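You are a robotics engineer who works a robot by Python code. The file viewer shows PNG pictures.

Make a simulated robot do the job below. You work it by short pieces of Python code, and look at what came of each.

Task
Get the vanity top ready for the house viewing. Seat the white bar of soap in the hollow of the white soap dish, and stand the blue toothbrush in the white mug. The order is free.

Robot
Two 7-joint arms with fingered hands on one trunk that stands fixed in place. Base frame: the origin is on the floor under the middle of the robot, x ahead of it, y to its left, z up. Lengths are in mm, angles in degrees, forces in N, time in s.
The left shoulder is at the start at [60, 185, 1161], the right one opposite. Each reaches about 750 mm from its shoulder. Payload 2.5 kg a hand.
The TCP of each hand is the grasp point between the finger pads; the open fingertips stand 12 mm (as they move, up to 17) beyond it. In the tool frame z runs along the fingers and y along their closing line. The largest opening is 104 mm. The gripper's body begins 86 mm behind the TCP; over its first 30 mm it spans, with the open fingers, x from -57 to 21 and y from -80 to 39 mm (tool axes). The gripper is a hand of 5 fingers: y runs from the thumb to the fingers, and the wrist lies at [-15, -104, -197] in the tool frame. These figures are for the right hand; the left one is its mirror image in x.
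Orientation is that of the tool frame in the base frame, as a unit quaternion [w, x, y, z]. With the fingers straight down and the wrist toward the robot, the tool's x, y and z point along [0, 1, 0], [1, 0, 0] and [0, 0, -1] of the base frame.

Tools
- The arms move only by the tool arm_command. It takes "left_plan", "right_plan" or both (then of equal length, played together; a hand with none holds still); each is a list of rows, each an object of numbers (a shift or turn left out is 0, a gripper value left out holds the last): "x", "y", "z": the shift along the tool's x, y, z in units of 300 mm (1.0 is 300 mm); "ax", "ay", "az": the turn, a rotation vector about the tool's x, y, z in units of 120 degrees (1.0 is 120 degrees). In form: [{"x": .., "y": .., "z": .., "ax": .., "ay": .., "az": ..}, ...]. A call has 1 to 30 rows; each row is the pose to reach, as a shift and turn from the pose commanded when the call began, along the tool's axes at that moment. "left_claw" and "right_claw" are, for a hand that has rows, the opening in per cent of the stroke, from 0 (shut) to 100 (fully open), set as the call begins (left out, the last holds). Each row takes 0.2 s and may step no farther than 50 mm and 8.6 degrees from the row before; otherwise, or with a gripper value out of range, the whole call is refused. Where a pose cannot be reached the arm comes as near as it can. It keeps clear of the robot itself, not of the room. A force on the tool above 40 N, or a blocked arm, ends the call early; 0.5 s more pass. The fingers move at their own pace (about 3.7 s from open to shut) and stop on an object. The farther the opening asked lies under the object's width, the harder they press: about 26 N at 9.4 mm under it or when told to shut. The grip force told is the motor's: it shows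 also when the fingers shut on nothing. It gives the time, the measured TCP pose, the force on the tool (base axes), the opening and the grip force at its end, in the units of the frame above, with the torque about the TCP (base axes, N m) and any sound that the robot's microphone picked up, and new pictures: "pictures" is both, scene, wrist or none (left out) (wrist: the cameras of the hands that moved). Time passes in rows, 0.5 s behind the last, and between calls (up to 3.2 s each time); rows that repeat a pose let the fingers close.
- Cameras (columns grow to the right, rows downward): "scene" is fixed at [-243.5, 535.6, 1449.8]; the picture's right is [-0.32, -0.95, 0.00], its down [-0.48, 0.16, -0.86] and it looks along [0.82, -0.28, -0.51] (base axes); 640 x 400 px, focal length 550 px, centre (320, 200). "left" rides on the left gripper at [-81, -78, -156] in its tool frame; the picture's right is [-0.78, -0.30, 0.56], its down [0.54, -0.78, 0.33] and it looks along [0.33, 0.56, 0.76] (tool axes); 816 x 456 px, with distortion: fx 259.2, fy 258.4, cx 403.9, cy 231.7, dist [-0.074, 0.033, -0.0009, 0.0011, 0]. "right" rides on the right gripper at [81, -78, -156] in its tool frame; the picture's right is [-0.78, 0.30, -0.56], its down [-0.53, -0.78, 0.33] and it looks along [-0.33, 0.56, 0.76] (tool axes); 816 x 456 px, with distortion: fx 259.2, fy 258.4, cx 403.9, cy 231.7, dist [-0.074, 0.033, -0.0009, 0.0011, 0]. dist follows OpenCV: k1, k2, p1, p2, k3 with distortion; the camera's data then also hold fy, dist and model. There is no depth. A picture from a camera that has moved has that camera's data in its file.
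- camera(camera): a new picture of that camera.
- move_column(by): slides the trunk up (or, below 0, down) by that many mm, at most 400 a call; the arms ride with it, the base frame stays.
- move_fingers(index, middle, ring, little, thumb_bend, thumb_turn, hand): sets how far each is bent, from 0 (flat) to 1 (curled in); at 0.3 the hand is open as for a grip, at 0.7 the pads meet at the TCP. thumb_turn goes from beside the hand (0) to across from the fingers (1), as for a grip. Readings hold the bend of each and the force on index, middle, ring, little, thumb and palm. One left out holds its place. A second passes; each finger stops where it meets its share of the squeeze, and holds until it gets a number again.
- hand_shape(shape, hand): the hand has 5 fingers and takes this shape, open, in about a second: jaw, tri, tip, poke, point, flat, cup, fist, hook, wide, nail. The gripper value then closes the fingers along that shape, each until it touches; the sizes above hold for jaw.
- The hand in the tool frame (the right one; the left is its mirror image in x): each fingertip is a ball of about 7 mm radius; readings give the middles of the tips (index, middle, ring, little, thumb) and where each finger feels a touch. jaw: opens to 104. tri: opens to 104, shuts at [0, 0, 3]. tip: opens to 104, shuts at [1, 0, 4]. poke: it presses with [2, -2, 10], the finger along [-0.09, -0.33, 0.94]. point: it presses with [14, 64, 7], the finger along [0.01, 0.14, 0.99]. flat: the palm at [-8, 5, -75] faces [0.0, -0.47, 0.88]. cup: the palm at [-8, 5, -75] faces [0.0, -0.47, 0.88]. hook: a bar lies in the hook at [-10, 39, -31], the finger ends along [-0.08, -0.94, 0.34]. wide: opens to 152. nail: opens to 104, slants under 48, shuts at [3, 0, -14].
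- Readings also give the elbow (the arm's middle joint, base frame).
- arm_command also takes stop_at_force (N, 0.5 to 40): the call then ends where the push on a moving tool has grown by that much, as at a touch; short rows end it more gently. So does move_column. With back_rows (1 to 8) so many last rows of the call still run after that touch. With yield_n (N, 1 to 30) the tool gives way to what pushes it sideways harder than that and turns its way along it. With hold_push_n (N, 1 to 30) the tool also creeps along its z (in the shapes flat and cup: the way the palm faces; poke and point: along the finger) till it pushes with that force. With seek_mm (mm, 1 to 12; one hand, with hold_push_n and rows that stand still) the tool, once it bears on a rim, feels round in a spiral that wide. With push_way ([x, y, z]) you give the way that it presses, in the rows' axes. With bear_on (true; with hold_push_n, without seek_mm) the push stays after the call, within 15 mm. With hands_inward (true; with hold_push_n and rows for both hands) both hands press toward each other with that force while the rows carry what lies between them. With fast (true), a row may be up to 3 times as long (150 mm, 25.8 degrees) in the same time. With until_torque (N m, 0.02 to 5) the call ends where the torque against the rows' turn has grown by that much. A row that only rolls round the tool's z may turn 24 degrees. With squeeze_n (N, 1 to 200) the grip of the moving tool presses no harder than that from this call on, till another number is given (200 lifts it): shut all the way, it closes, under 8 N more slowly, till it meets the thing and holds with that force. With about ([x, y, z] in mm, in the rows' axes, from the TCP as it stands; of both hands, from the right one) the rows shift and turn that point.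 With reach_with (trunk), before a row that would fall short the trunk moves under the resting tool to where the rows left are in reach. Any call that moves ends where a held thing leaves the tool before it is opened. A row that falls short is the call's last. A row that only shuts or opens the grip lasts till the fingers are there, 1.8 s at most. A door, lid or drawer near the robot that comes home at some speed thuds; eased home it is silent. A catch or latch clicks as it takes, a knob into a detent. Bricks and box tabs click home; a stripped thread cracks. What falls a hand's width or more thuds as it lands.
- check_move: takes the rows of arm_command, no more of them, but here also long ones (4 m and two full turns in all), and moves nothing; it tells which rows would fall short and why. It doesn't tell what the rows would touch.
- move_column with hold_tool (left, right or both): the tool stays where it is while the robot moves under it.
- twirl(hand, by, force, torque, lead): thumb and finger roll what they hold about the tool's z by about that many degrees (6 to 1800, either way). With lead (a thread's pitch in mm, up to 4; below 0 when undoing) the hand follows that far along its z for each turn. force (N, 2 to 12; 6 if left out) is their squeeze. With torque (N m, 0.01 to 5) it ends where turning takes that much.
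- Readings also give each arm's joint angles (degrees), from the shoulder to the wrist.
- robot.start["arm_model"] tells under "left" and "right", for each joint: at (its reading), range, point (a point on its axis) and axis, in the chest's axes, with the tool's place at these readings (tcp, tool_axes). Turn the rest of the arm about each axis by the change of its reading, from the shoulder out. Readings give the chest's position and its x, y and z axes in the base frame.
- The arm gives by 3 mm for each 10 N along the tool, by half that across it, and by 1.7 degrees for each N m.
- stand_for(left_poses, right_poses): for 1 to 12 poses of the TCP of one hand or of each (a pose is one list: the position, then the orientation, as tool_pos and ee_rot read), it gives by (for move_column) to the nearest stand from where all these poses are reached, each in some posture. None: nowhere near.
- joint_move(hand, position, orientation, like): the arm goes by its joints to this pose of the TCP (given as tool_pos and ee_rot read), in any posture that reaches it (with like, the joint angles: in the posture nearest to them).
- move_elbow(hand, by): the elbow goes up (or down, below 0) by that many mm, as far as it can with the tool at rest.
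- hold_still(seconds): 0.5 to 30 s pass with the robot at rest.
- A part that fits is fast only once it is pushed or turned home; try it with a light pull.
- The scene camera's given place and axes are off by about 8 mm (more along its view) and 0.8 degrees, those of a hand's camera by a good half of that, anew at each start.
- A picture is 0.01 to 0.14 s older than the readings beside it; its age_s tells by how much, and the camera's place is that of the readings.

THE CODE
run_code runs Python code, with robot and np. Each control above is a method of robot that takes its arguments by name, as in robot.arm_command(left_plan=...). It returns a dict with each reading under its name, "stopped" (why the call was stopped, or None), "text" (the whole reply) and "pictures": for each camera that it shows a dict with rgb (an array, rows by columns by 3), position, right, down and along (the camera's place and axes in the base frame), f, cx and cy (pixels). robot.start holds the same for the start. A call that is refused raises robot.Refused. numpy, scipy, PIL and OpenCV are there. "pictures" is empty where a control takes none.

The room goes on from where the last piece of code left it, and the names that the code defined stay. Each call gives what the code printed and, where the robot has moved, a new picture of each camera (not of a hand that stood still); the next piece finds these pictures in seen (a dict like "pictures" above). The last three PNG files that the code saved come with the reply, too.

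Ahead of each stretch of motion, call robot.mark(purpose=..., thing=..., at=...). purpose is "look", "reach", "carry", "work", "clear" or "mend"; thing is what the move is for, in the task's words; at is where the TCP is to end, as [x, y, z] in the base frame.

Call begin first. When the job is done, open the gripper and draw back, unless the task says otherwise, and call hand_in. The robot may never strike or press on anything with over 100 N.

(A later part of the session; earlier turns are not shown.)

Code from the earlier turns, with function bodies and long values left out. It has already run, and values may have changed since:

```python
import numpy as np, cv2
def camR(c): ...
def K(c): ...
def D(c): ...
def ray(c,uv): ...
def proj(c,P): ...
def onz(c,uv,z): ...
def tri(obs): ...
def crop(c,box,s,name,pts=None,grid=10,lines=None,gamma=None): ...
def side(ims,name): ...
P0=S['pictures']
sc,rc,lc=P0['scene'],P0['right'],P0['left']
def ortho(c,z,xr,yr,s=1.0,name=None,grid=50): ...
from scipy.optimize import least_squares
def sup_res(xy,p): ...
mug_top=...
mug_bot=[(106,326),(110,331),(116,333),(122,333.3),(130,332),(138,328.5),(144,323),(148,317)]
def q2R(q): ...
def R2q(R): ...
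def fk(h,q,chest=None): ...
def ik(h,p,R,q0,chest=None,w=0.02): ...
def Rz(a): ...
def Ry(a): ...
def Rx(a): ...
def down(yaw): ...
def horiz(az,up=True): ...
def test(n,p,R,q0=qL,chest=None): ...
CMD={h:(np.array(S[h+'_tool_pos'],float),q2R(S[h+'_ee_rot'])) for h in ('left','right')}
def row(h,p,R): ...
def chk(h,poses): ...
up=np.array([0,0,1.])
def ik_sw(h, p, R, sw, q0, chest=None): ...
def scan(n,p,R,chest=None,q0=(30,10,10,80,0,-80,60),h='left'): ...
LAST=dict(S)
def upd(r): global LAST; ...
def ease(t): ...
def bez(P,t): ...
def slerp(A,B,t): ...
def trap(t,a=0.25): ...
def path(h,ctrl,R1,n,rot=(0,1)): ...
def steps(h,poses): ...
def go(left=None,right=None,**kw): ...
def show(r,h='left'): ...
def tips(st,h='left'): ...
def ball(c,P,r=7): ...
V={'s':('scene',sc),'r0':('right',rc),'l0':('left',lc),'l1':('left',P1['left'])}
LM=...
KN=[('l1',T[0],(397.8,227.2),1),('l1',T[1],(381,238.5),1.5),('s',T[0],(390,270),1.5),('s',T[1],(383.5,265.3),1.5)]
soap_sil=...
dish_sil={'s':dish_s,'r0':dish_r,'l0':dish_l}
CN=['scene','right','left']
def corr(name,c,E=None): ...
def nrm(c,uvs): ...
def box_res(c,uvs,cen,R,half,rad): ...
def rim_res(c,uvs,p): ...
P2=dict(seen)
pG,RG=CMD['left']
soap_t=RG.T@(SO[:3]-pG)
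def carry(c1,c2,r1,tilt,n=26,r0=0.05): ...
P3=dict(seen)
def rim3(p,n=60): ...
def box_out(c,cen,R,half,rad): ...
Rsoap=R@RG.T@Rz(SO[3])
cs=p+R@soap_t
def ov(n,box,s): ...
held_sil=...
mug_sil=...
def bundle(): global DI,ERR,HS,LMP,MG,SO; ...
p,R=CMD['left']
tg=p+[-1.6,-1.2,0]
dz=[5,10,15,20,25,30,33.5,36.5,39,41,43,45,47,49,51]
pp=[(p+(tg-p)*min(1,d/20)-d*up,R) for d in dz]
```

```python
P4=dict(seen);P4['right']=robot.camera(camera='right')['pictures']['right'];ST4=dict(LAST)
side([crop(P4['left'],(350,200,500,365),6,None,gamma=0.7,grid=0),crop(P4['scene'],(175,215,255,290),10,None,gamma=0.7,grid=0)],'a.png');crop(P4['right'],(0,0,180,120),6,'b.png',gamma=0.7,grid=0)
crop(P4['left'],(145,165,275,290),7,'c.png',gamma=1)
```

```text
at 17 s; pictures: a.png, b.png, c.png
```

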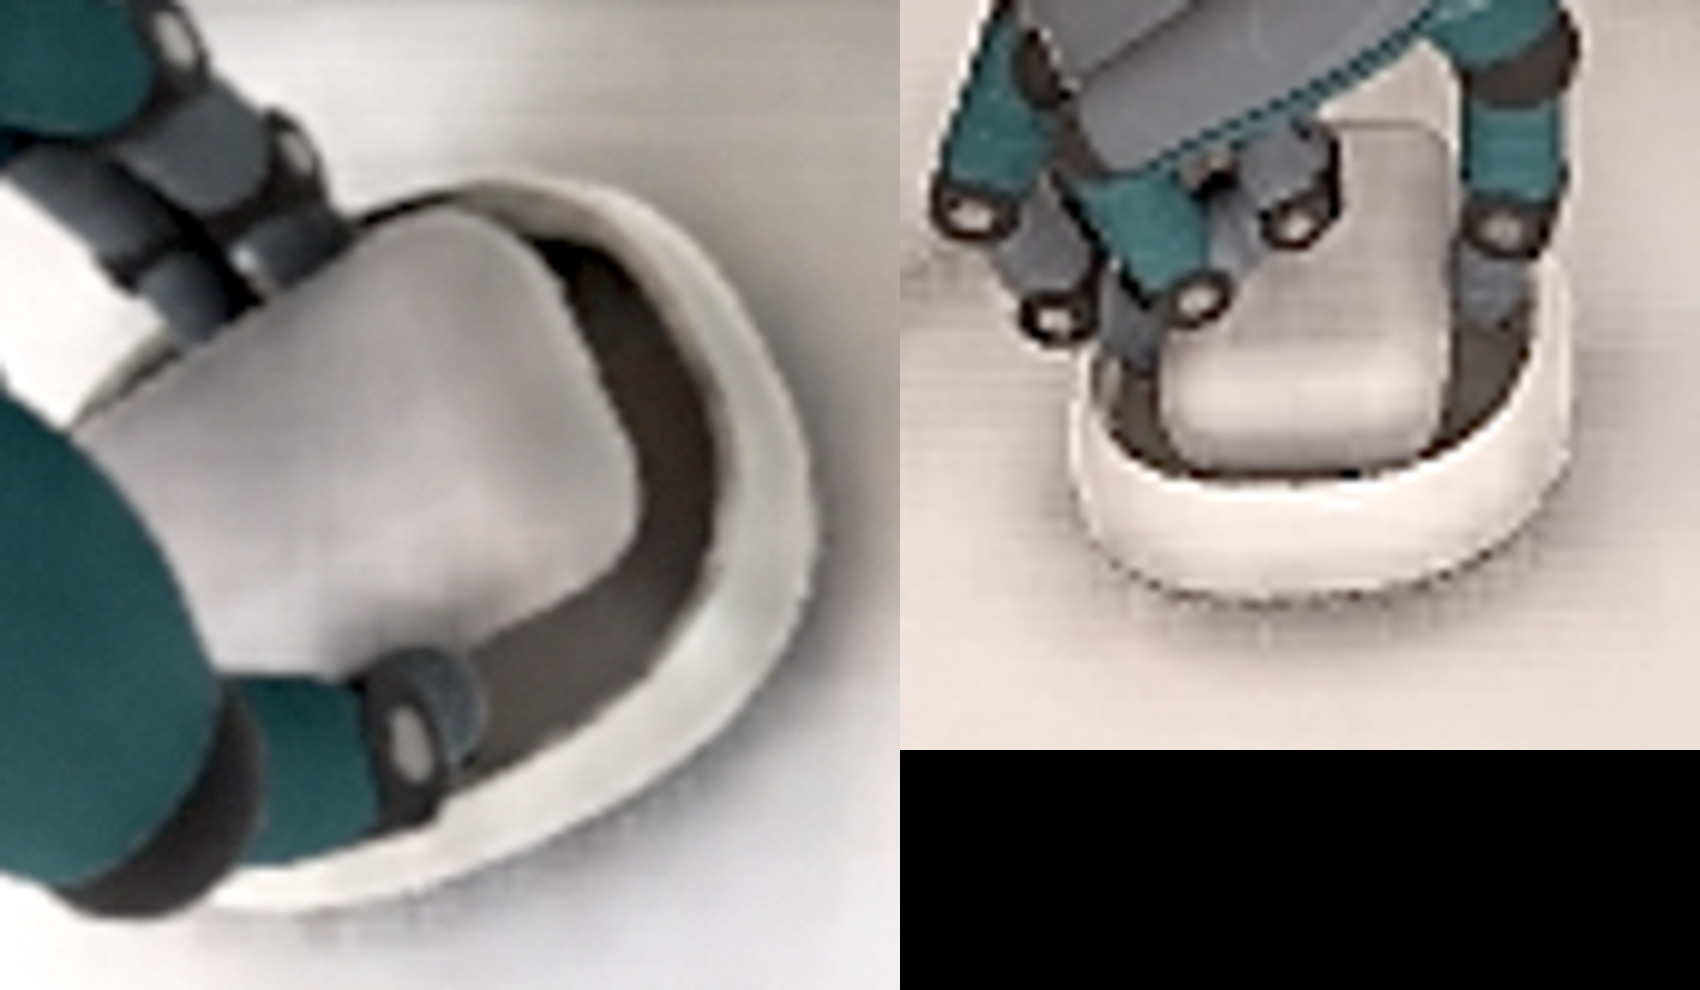

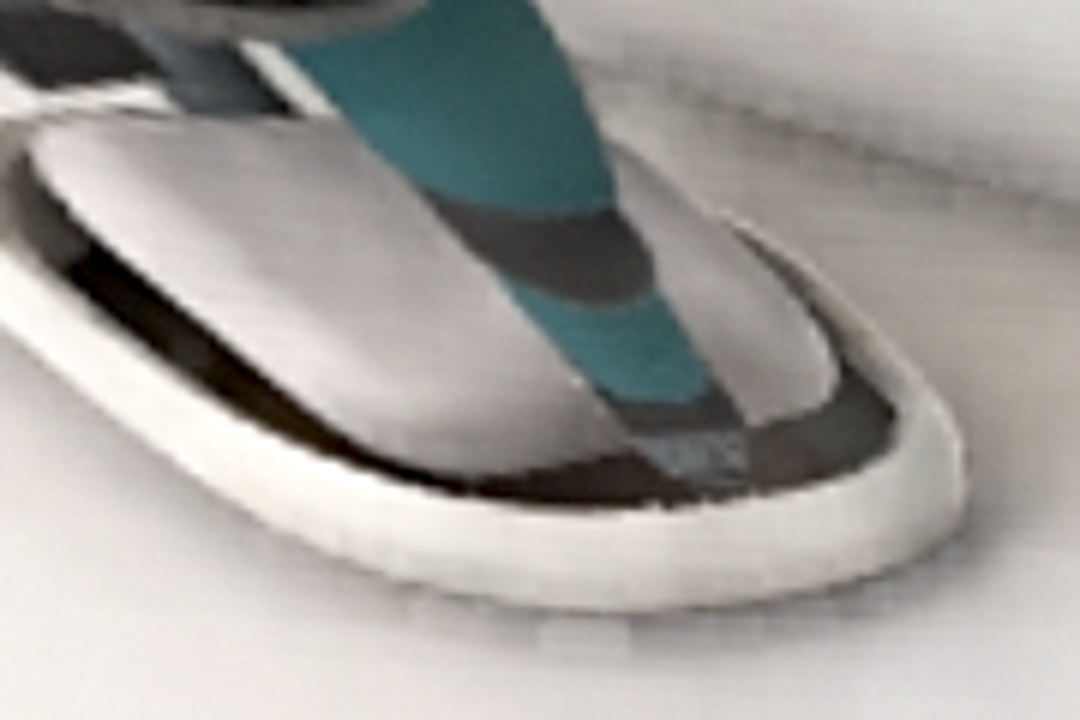

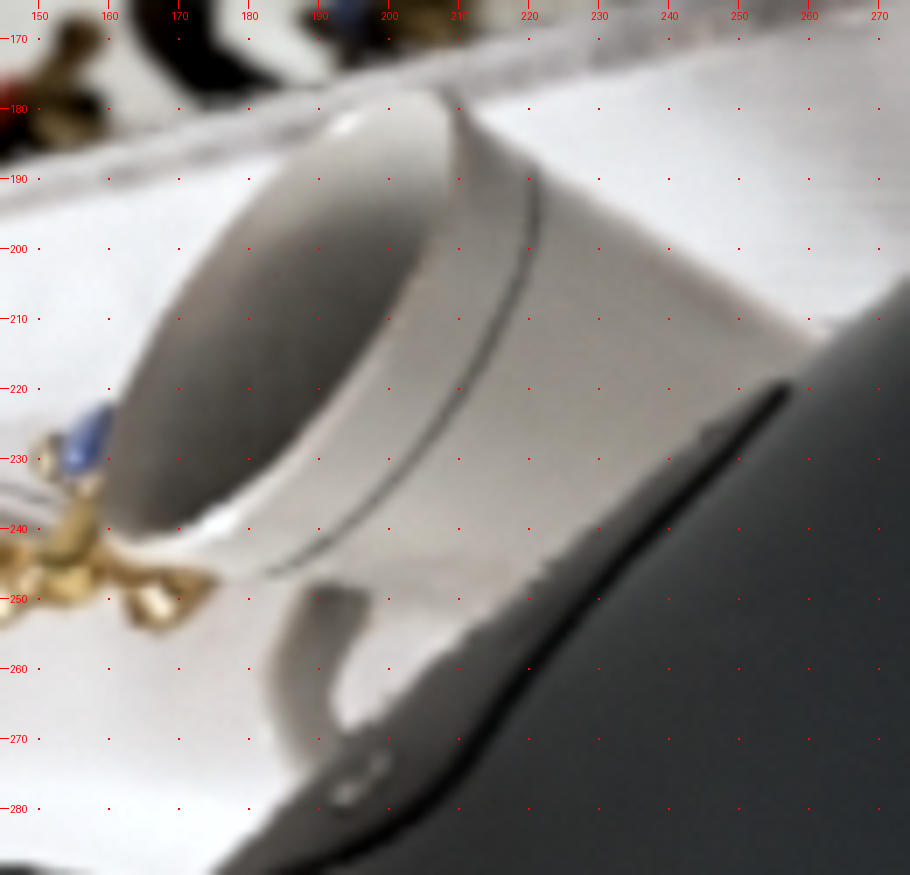

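```python
p,R=CMD['left'];e=p+[-8,-8,50]
robot.mark(purpose='clear',thing='white bar of soap',at=e.tolist())
pp=[(p+d*up,R) for d in (0.8,1.3,1.8,3,8)]+[(p+[-1,-1,20],R),(p+[-4,-4,36],R),(e,R)]
r=go(left=pp,left_claw=51)
P5=r['pictures']
```

```text
stopped None t 19.4
left_tool_pos: [583.1, 438.7, 934.9]
left_ee_rot: [0.089, 0.143, 0.986, -0.009]
left_force: [-0.7, 0.0, 0.1]
left_moment: [0.01, -0.01, 0.02]
left_finger_gap: 53.0
left_finger_force: 0.1
left_shape: tri
left_bend: [0.5, 0.49, 0.95, 0.97, 0.49, 1.0]
left_finger forces: [0.0, 0.0, 0.1, 0.1, 0.0, 0.0]
left_fingertips: [[-8.8, 33.5, 3.8], [9.0, 33.6, 3.3], [24.6, -7.1, -56.2], [37.2, -7.0, -63.7], [-0.2, -35.1, 3.0]]
left_joint angles: [54.3, 29.9, -10.8, 61.3, -1.8, -89.1, 64.6]
left_elbow: [263.2, 317.5, 1040.0]
left joints allow a turn about the tool's z of: [100.0, -30.0]
trunk travel left (down, up): [-717.0, 133.0]
chest position: [4.5, 1.4, 1161.5]
at 19 s; pictures: scene, left
```

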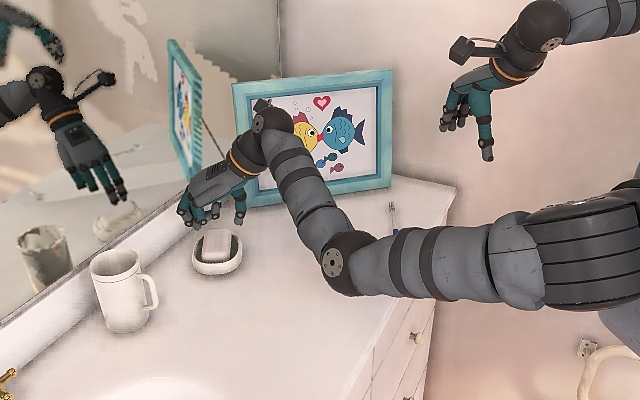

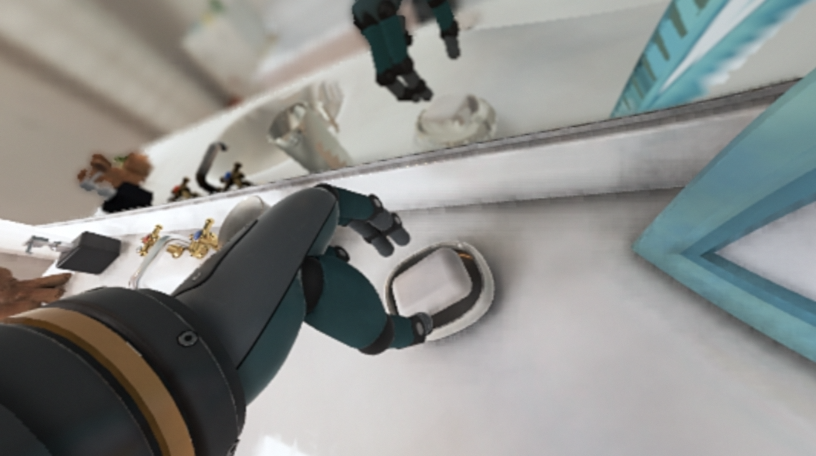

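```python
P5=dict(seen);P5['right']=robot.camera(camera='right')['pictures']['right'];ST5=dict(LAST)
V['l4']=('left',P4['left'])
mug_sil['l4']=[(159.3,236),(160.5,226),(165,214),(172,202),(181,191),(191,182),(200,177.2),(207,177),(210,183),(209,193),(204,205),(197,217),(188,229),(178,238.5),(169,243),(162,242.5)]
LM['_handle']={'s':(152.3,283),'l4':(191,272)}
hp=LM.pop('_handle');bundle()
print('handle',tri([(corr(*V[v]),uv) for v,uv in hp.items()]),tri([(corr(*V['s']),(137,275.5)),(corr(*V['l4']),(193,248.5))]))
for z in (848,851,854):
    xy=np.array([onz(corr('scene',sc),p,z)[:2] for p in mug_bot]);r_=least_squares(lambda p:np.hypot(*(xy-p[:2]).T)-p[2],[*xy.mean(0)+[30,0],35]);print(z,r_.x)
def ov(n,box,s):
    c=corr(n,P5[n]);return crop(c,box,s,None,lines=[box_out(c,np.array([DI[0],DI[1],SO[2]+7]),Rz(-16.5),SO[4:7],SO[7])],gamma=0.8,grid=0)
side([ov('left',(370,220,510,360),6),ov('scene',(180,215,255,290),10)],'a.png');ov('right',(0,0,180,120),6).save('b.png')
crop(P2['left'],(215,185,290,230),12,'c.png',gamma=1)
```

```text
[[ -0.08 -11.04   9.59  -0.49   0.11   0.75]
 [  5.74  -0.31  -7.98  -0.07  -0.39   0.49]
 [  1.48  -0.18  -4.06  -0.25  -0.15   0.49]] 
soap [382.47 253.61 865.48  10.99  36.73  24.06  14.39  11.88] [0.61 0.57 2.36 0.7  0.41 0.4  0.7  1.04] 
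dish [589.01 446.57 -15.88  45.79  37.82   2.55 875.77] [0.68 0.58 1.63 0.48 0.43 0.12 2.19] 
mug [479.02 607.52 964.8   34.81] [0.87 1.04 1.93 0.29] 
held [590.47 447.69 920.7  -17.11] [0.64 0.62 2.18 1.09] 
rms 0.5911323096705476 2.2076236373852187
{'estop': array([162.8,  51.9, 241. ]), 'green': array([163.4, -35.6, 243.4]), 'bh': array([556.6, 107.4, 858.5]), 'bt': array([492.2, 132.1, 858.9])}
handle (array([447.4, 562.2, 938.7]), [3.040879976102552, 3.0408799761026475]) (array([460.9, 579.9, 945.9]), [0.7521015763128465, 0.7521015763127177])
848 [485.7 610.4  32.3]
851 [482.2 610.   32.1]
854 [478.6 609.7  32. ]
at 19 s; pictures: a.png, b.png, c.png
```

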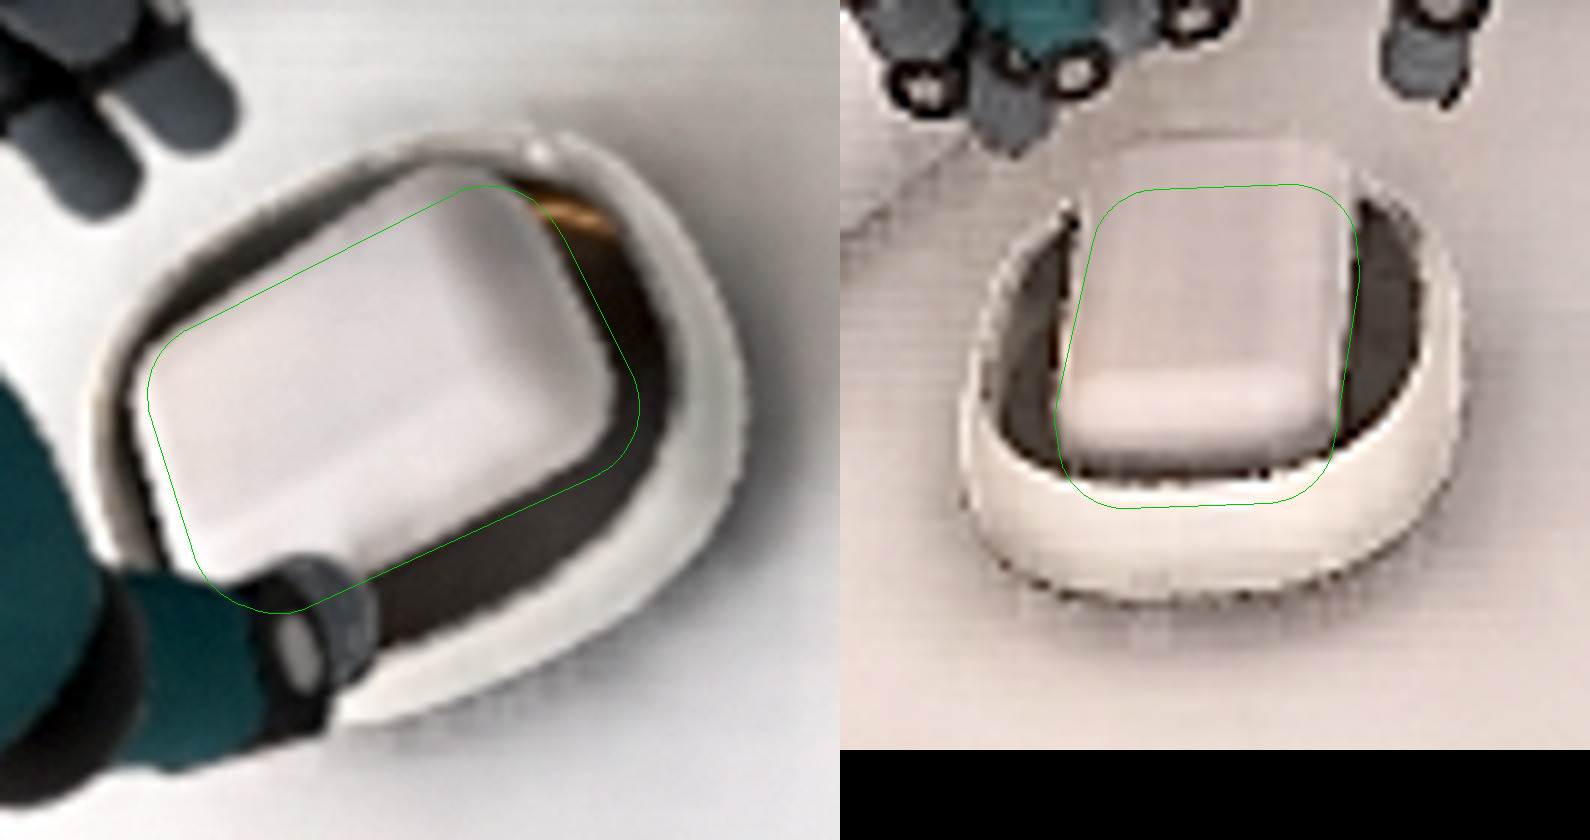

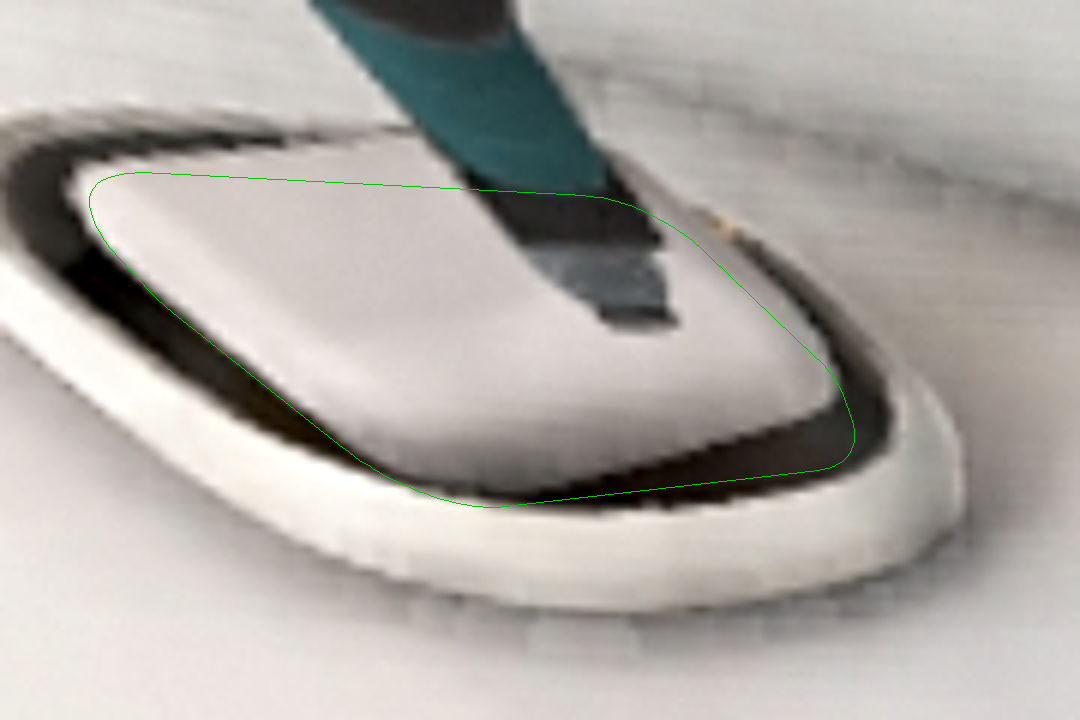

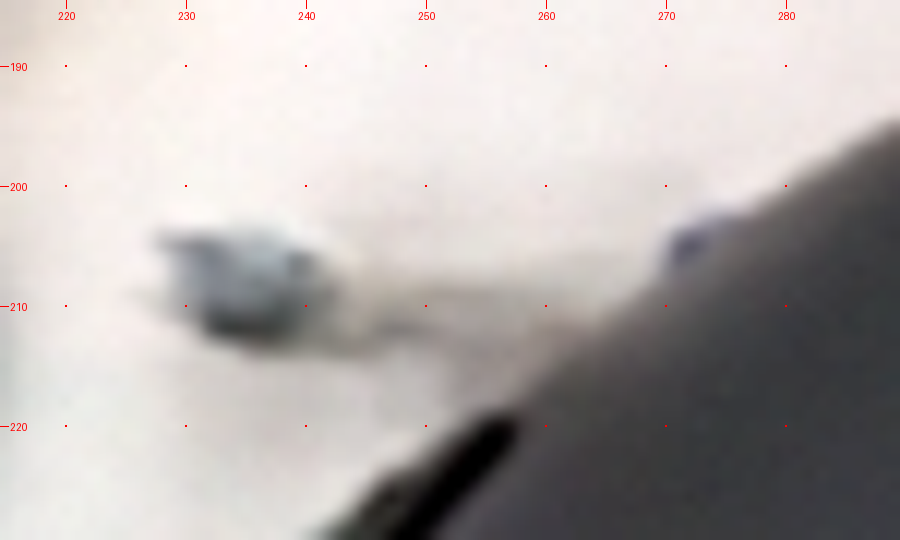

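```python
side([crop(P5['left'],(380,230,500,345),8,None,gamma=1),crop(P5['scene'],(190,220,245,275),14,None,gamma=1.3)],'a.png');crop(P5['right'],(0,0,165,105),9,'b.png',gamma=1)
```

```text
at 19 s; pictures: a.png, b.png
```

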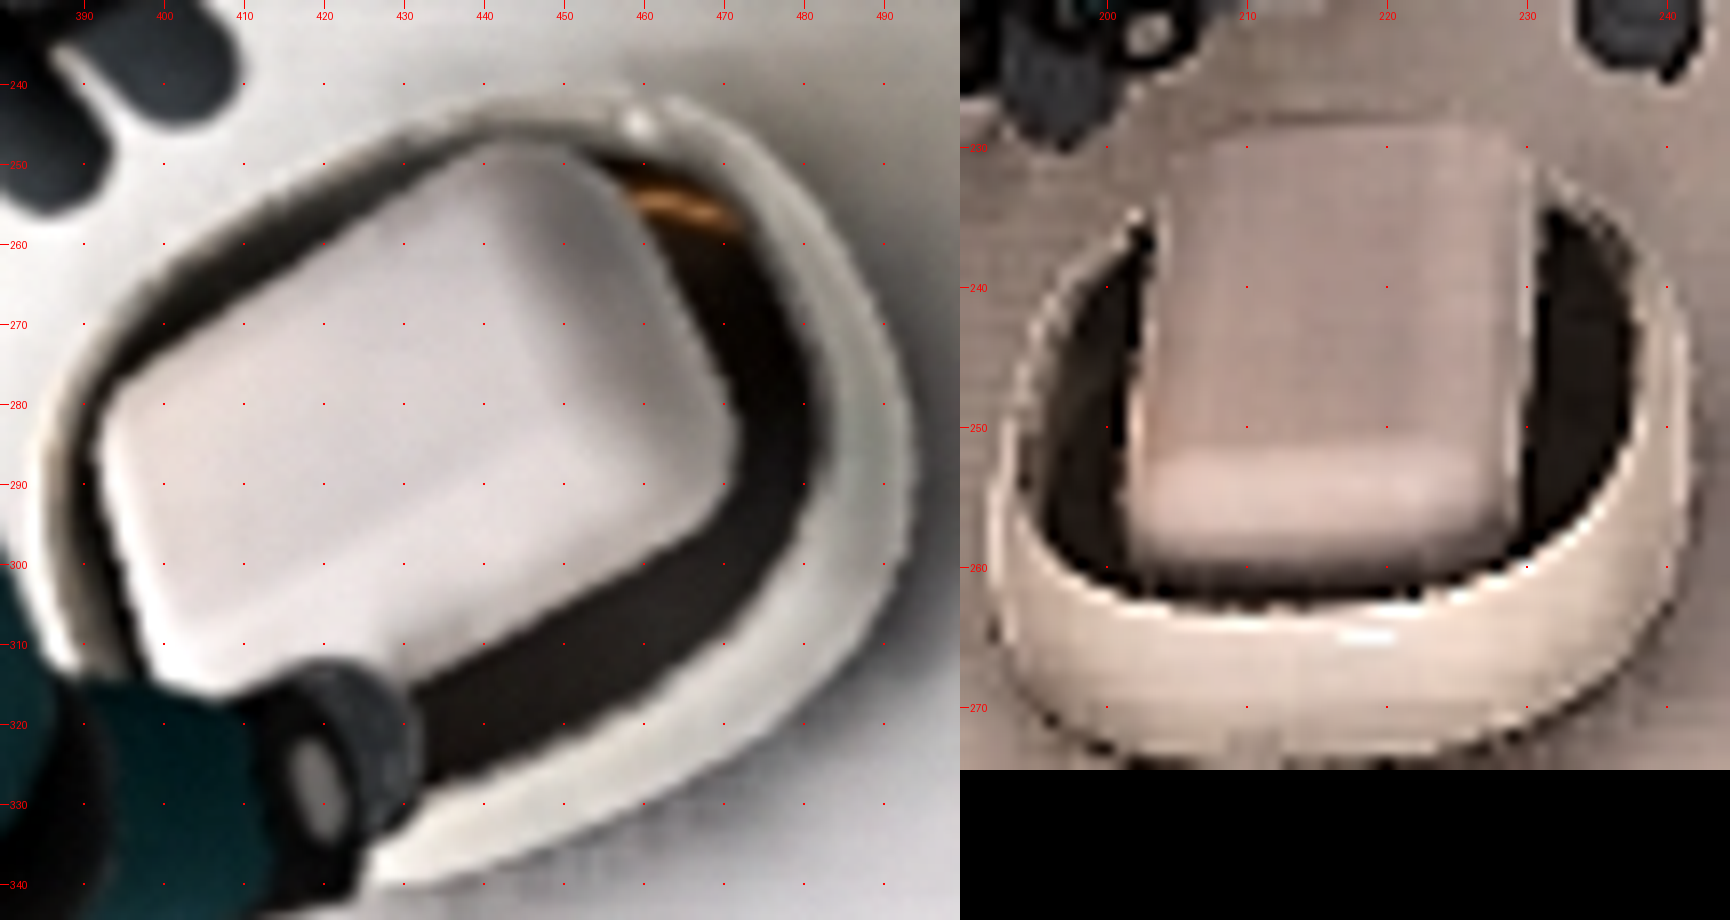

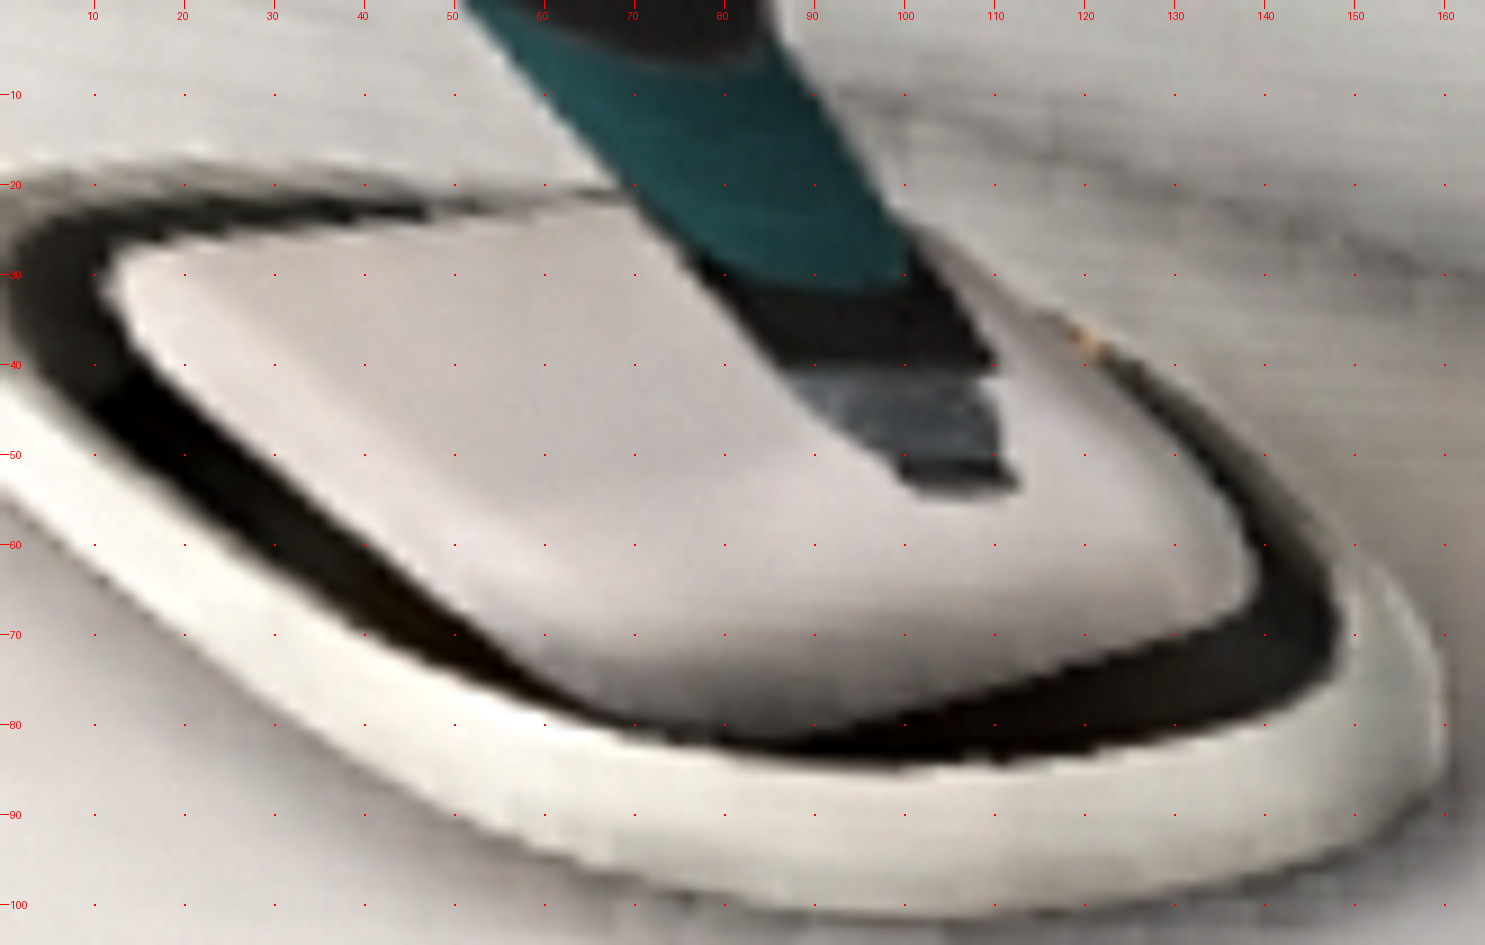

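```python
sil5={'left':[(391.5,286),(394,278),(402,272),(415,263.5),(430,253.5),(440,247.5),(448,247.7),(456,253),(462,262.5),(468,274),(472,285),(469,293.5),(460,299),(445,307.5),(433,314),(397.7,312),(394,298)],
'scene':[(203.5,234),(202.5,243),(201.3,253),(202,259),(210,261.5),(220,261),(228,257.5),(229.7,251),(230.5,240),(230.5,233),(226,228.7),(218,228.4),(210,228.8)],
'right':[(12,29),(20,26.5),(35,24.8),(50,23.3),(66,22),(104,26),(115,35),(125,44),(134,54),(139,63),(136,68),(120,73),(105,77),(88,81),(70,80),(58,74),(45,65),(30,52),(17,41),(11.5,33)]}
def fitsoap(sil,PP):
    def f(x): return np.concatenate([box_res(corr(n,PP[n]),u,x[:3],Rz(x[3])@Ry(x[4])@Rx(x[5]),SO[4:7],SO[7]) for n,u in sil.items()])
    r_=least_squares(f,[589,447,876,-16,0.1,0.1],loss='soft_l1');print(r_.x,np.sqrt(np.diag(np.linalg.inv(r_.jac.T@r_.jac))),np.std(r_.fun));return r_.x
X5=fitsoap(sil5,P5)
fitsoap({'left':held_sil['l3'],'scene':held_sil['s'],'right':held_sil['r3']},P3)
# floor edge of the empty dish
c=corr('right',rc);cs_=corr('scene',sc)
for z in (856,859,862,865,868):
    a=np.array([onz(c,u,z) for u in [(15,41),(40,37.5),(70,38.5),(100,42),(120,48)]]);b=np.array([onz(cs_,u,z) for u in [(212,240),(220,239.3),(229,239.5)]])
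    print(z,sup_res(a[:,:2],DI[:6]),sup_res(b[:,:2],DI[:6]))
```

```text
[587.7 446.2 881.2 -14.9  -9.   -1.2] [0.4 0.3 0.6 1.  1.5 2.6] 0.8647076573155708
[590.5 447.7 920.8 -17.2  -0.1   0.6] [0.4 0.6 1.1 1.8 2.8 2.9] 0.4524073494670923
856 [4.7 3.8 3.2 3.9 4.6] [7.9 7.5 7.4]
859 [2.6 0.8 0.1 0.6 1.7] [3.6 3.2 3.5]
862 [ 0.5 -2.1 -3.  -2.8 -1.1] [-0.8 -1.2 -0.4]
865 [-1.3 -5.1 -6.1 -6.2 -3.7] [-5.2 -5.5 -4. ]
868 [-2.8 -8.  -9.2 -9.5 -6.2] [-9.6 -9.8 -7.4]
at 19 s; pictures: none, as the robot has not moved
```

```python
p,R=CMD['left'];uu=Rz(-15.5)[:,0];tg=np.array([585.6,446.8,0])+20*uu
robot.mark(purpose='work',thing='white bar of soap',at=(tg+906*up).tolist())
pp=[(bez([p,tg+928*up,tg+915*up],t),R) for t in np.linspace(0,1,9)[1:]]+[(tg+z*up,R) for z in (913,911,909,907,905,903,901)]
tx=chk('left',pp+[(tg+895*up,R)]);print(tx)
if tx.startswith('every'): r=go(left=pp,left_claw=6,stop_at_force=2.5)
```

```text
every row is in reach
left fingertips at the last pose, as now bent (base frame): [[623.0, 473.0, 893.0], [606.0, 478.0, 890.0], [570.0, 446.0, 946.0], [557.0, 450.0, 951.0], [595.0, 410.0, 892.0]]
stopped stopped in row 12 (left hand): the force on the tool changed by as much as was asked; the commanded pose now lies on the row's line, as far along as the tool got t 22.4
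left_tool_pos: [604.9, 442.2, 912.1]
left_ee_rot: [0.089, 0.143, 0.986, -0.01]
left_force: [0.5, 0.3, 0.7]
left_moment: [0.0, -0.03, 0.01]
left_finger_gap: 5.6
left_finger_force: 0.1
left_shape: tri
left_bend: [0.67, 0.68, 0.95, 0.96, 0.68, 1.0]
left_finger forces: [0.0, 0.0, 0.0, 0.0, 0.7, 0.0]
left_fingertips: [[-9.2, 9.9, 4.6], [9.1, 10.1, 3.5], [25.6, -8.0, -55.0], [35.5, -7.9, -62.1], [0.3, -10.8, 3.1]]
left_touch: [-, -, -, -, [-3.2, -14.5, 12.2]]
left_joint angles: [59.0, 26.9, -12.5, 47.8, -3.8, -80.3, 65.8]
left_elbow: [279.4, 301.6, 1051.5]
left joints allow a turn about the tool's z of: [90.0, -10.0]
trunk travel left (down, up): [-717.0, 133.0]
chest position: [4.7, 1.4, 1161.4]
stopped in row 12 (left hand): the force on the tool changed by as much as was asked; the commanded pose now lies on the row's line, as far along as the tool got
at 22 s; pictures: scene, left
```

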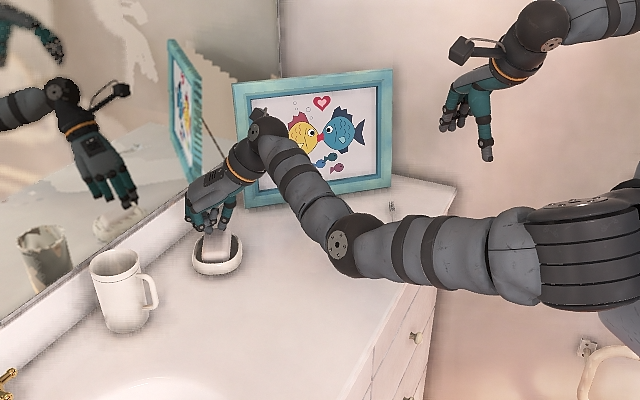

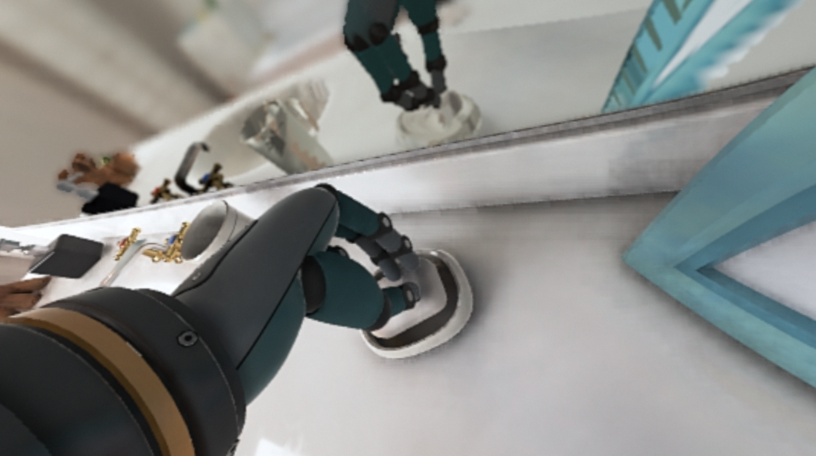

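```python
p,R=CMD['left']
robot.mark(purpose='work',thing='white bar of soap',at=(p-4*uu-8*up).tolist())
pp=[(p-d*uu,R) for d in (0.3,0.8,1.4,2,2.6,3.2,3.7,4,4,4)]
r=go(left=pp,hold_push_n=5,push_way=(R.T@-up).tolist())
P6={n:robot.camera(camera=n)['pictures'][n] for n in CN}
def ov(PP,n,box,s,x):
    c=corr(n,PP[n]);return crop(c,box,s,None,lines=[box_out(c,x[:3],Rz(x[3])@Ry(x[4])@Rx(x[5]),SO[4:7],SO[7]),proj(c,rim3(DI))],gamma=0.9)
side([ov(P6,'right',(0,0,170,110),6,X5),ov(P6,'scene',(180,215,255,290),9,X5)],'a.png')
```

```text
stopped None t 24.6
left_tool_pos: [601.2, 443.9, 910.7]
left_ee_rot: [0.091, 0.142, 0.986, -0.009]
left_force: [0.2, 0.7, 5.0]
left_mean force: [0.47, 0.49, 5.01]
left_moment: [-0.06, -0.07, -0.01]
left_finger_gap: 6.4
left_finger_force: 0.1
left_shape: tri
left_bend: [0.67, 0.68, 0.95, 0.96, 0.67, 1.0]
left_finger forces: [0.0, 0.1, 0.0, 0.1, 4.8, 0.0]
left_fingertips: [[-9.2, 9.9, 4.6], [9.1, 10.1, 3.5], [25.6, -8.0, -55.0], [35.5, -7.9, -62.1], [0.3, -10.5, 3.4]]
left_touch: [-, -, -, -, [-3.3, -12.8, 12.8]]
left_joint angles: [57.5, 27.5, -12.1, 49.7, -3.5, -80.6, 65.9]
left_elbow: [273.9, 308.6, 1046.4]
left joints allow a turn about the tool's z of: [90.0, -10.0]
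trunk travel left (down, up): [-717.0, 133.0]
chest position: [3.7, 1.7, 1161.5]
at 25 s; pictures: scene, left, a.png
```

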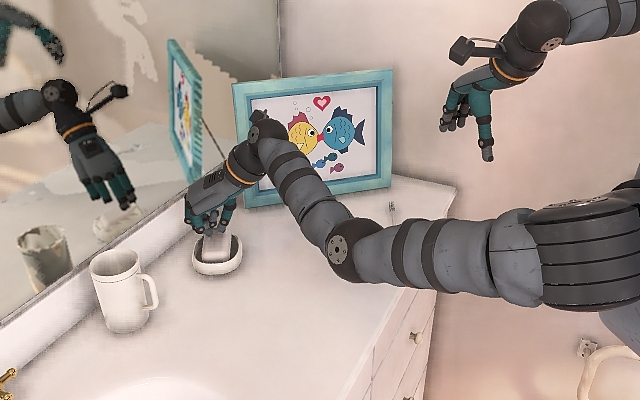

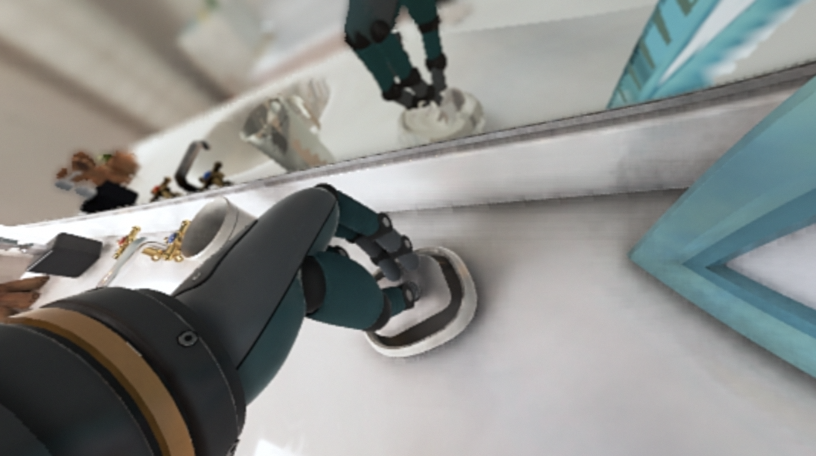

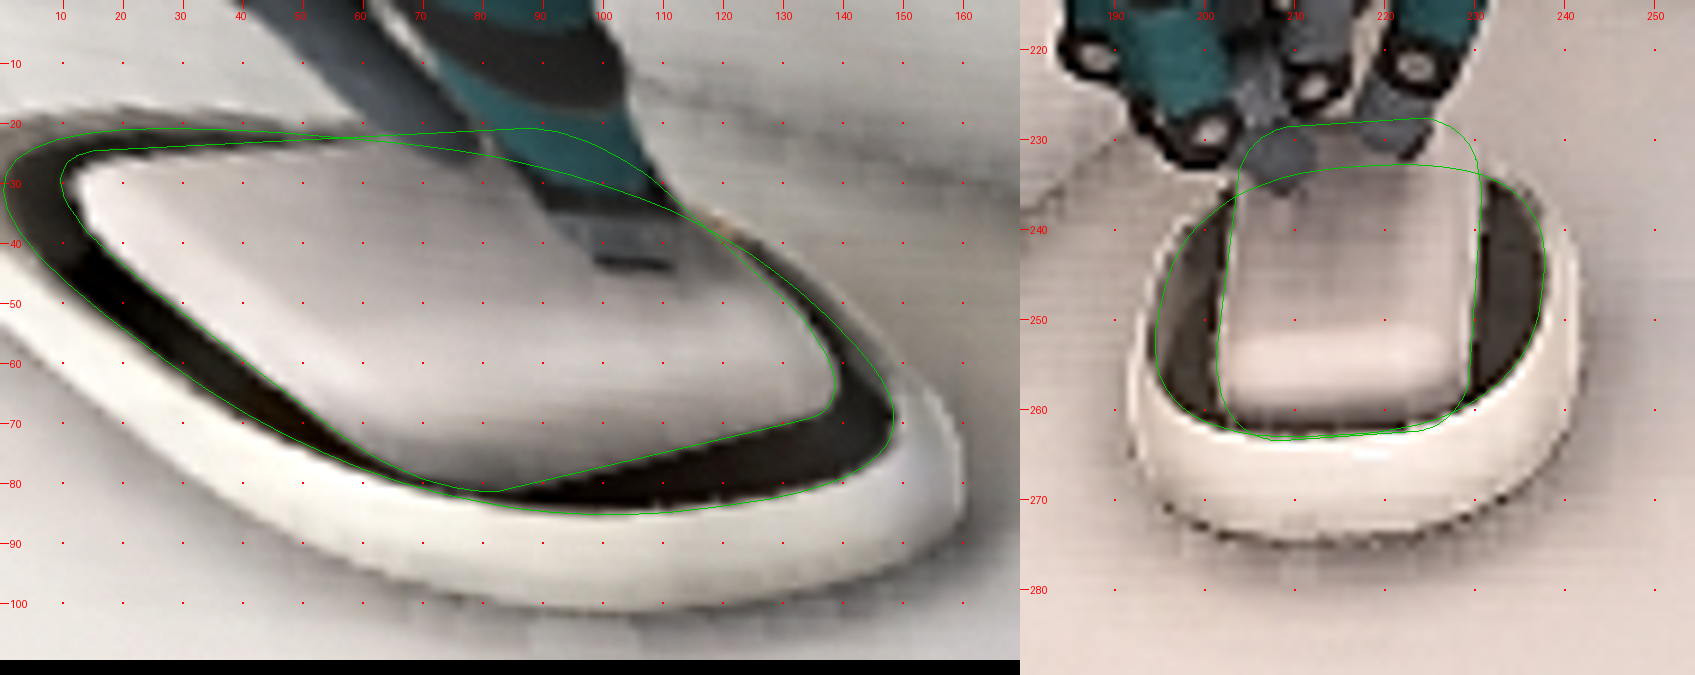

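```python
p,R=CMD['left'];vv=Rz(-15.5)[:,1];mt=np.array([9.1,10.1,3.5]);c0=np.array([X5[0],X5[1],0])
R20=R@Ry(-9)
M0=p+R@mt;print((M0-c0)@uu,(M0-c0)@vv,M0[2])
def Mpose(u,v,z,Rr): return (c0+u*uu+v*vv+z*up-Rr@mt,Rr)
pp=[Mpose(u,v,z,slerp(R,R20,s)) for u,v,z,s in [(7,10.5,911,.05),(18,9,915,.35),(33,6,915,.7),(46,4,910,.95),(50,3,900,1),(48,3,892.5,1)]]
pq=[Mpose(u,3,892,R20) for u in (45.5,43.5,42,40.5,39,38)]
tx=chk('left',pp+pq);print(tx)
if tx.startswith('every'):
    robot.mark(purpose='work',thing='white bar of soap',at=pq[-1][0].tolist())
    r=go(left=pp)
    if r['stopped'] is None: r=go(left=pq,stop_at_force=3)
    P7={n:robot.camera(camera=n)['pictures'][n] for n in CN}
    side([ov(P7,'right',(0,0,170,110),6,X5),ov(P7,'scene',(180,215,255,290),9,X5)],'a.png')
```

```text
5.4666892477579445 11.60651660320898 905.6851245400821
every row is in reach
left fingertips at the last pose, as now bent (base frame): [[642.0, 434.0, 894.0], [625.0, 439.0, 888.0], [587.0, 431.0, 938.0], [575.0, 435.0, 941.0], [628.0, 418.0, 891.0]]
stopped None t 26.2
left_tool_pos: [639.1, 424.4, 894.7]
left_ee_rot: [0.164, 0.14, 0.976, -0.02]
left_force: [-0.3, -0.7, 0.2]
left_moment: [0.0, -0.03, 0.01]
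left_finger_gap: 4.9
left_finger_force: 0.1
left_shape: tri
left_bend: [0.67, 0.68, 0.95, 0.96, 0.68, 1.0]
left_finger forces: [0.0, 0.0, 0.1, 0.0, 0.1, 0.0]
left_fingertips: [[-9.2, 9.9, 4.6], [9.1, 10.1, 3.5], [25.6, -8.0, -55.0], [35.5, -7.9, -62.1], [0.1, -10.6, 3.1]]
left_joint angles: [57.9, 24.0, -11.2, 43.9, -4.7, -69.7, 72.3]
left_elbow: [281.7, 290.6, 1049.3]
left joints allow a turn about the tool's z of: [80.0, -10.0]
trunk travel left (down, up): [-717.0, 133.0]
chest position: [5.4, 2.0, 1161.4]
stopped None t 27.8
left_tool_pos: [630.2, 427.5, 897.3]
left_ee_rot: [0.167, 0.14, 0.976, -0.02]
left_force: [1.2, -0.4, 0.4]
left_moment: [0.04, 0.0, -0.06]
left_finger_gap: 4.8
left_finger_force: 0.1
left_shape: tri
left_bend: [0.67, 0.67, 0.95, 0.96, 0.68, 1.0]
left_finger forces: [0.0, 1.1, 0.0, 0.0, 0.1, 0.1]
left_fingertips: [[-9.2, 9.9, 4.6], [8.4, 10.5, 4.5], [25.6, -8.0, -55.0], [35.5, -7.9, -62.1], [0.1, -10.6, 3.1]]
left_touch: [-, [15.7, 25.1, -5.4], -, -, -]
left_joint angles: [54.9, 25.5, -10.0, 49.7, -3.5, -72.1, 71.7]
left_elbow: [273.1, 296.6, 1039.1]
left joints allow a turn about the tool's z of: [80.0, -20.0]
trunk travel left (down, up): [-717.0, 133.0]
chest position: [5.5, 1.9, 1161.4]
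at 28 s; pictures: scene, left, a.png
```

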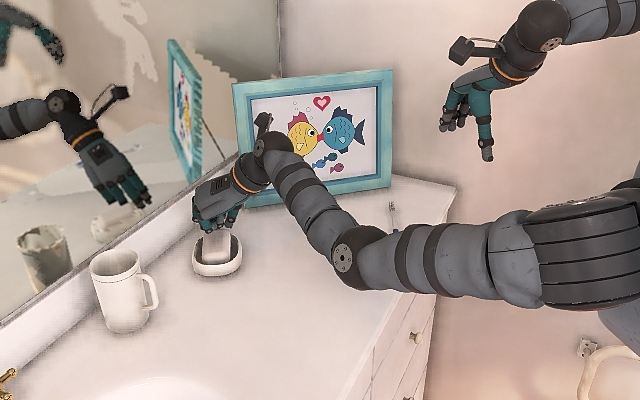

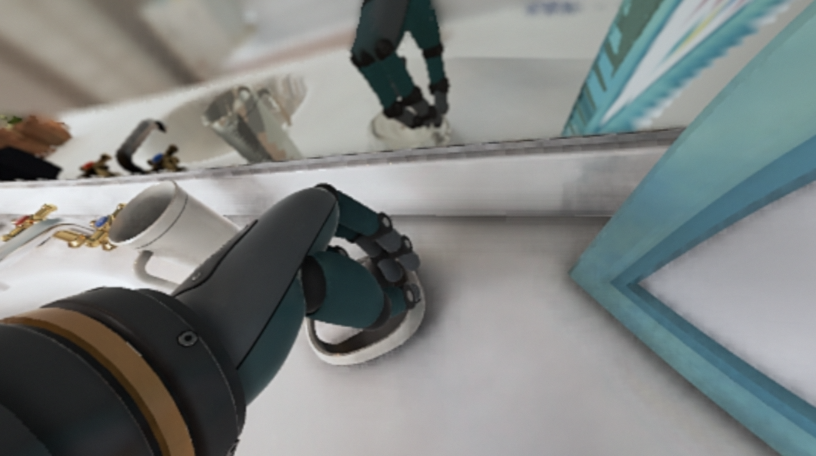

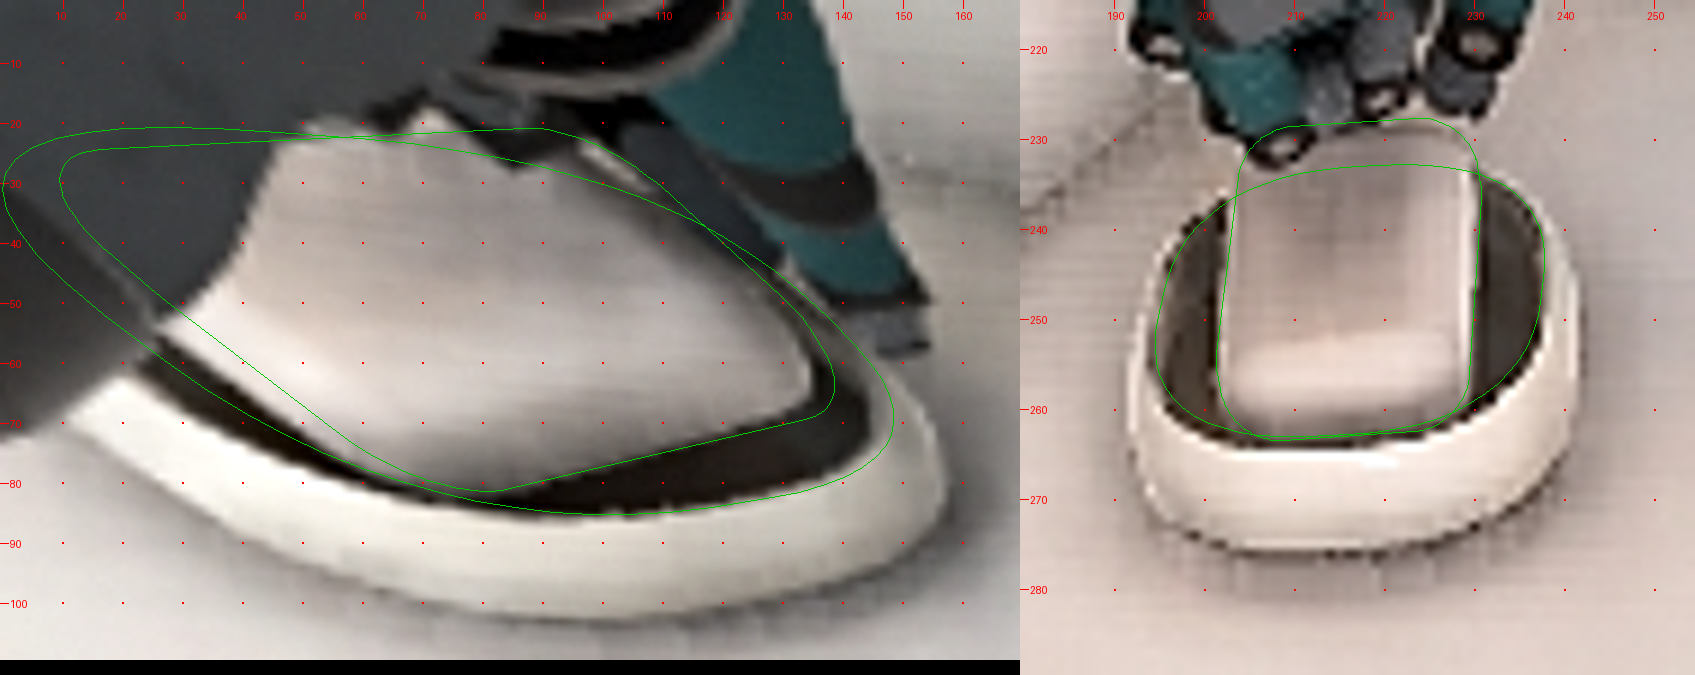

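```python
ST7=dict(LAST)
def avg(n,k=4):
    L=[robot.camera(camera=n)['pictures'][n] for _ in range(k)];c=dict(L[0]);c['rgb']=np.mean([a['rgb'] for a in L],0).astype(np.uint8);return c
P7={n:avg(n) for n in CN}
xr,yr=(520,660),(385,510)
side([ortho(corr(n,PP[n]),875.8,xr,yr,5,grid=10) for PP,n in ((P5,'right'),(P7,'right'),(P5,'left'))],'a.png')
side([ortho(corr(n,PP[n]),875.8,xr,yr,5,grid=10) for PP,n in ((P5,'scene'),(P7,'scene'),(P7,'left'))],'b.png')
side([ortho(corr(n,PP[n]),875.8,xr,yr,5,grid=10) for PP,n in ((P0,'right'),(P0,'left'),(P3,'left'))],'c.png')
p,R=CMD['left'];tp=p+R@np.array([15.7,25.1,-5.4]);R5=Rz(X5[3])@Ry(X5[4])@Rx(X5[5])
for sft in (0,3,4,5): print(sft,tp,R5.T@(tp-X5[:3]+sft*uu))
print(R5.T@(np.array([604.9,442.2,912.1])+q2R([0.089,0.143,0.986,-0.01])@[-3.2,-14.5,12.2]-X5[:3]))
```

```text
0 [621.3 456.2 897.4] [32.  18.1 11.6]
3 [621.3 456.2 897.4] [35.  18.1 11.2]
4 [621.3 456.2 897.4] [36.  18.1 11. ]
5 [621.3 456.2 897.4] [37.  18.1 10.9]
[ 25.4 -14.4  15.3]
at 28 s; pictures: a.png, b.png, c.png
```

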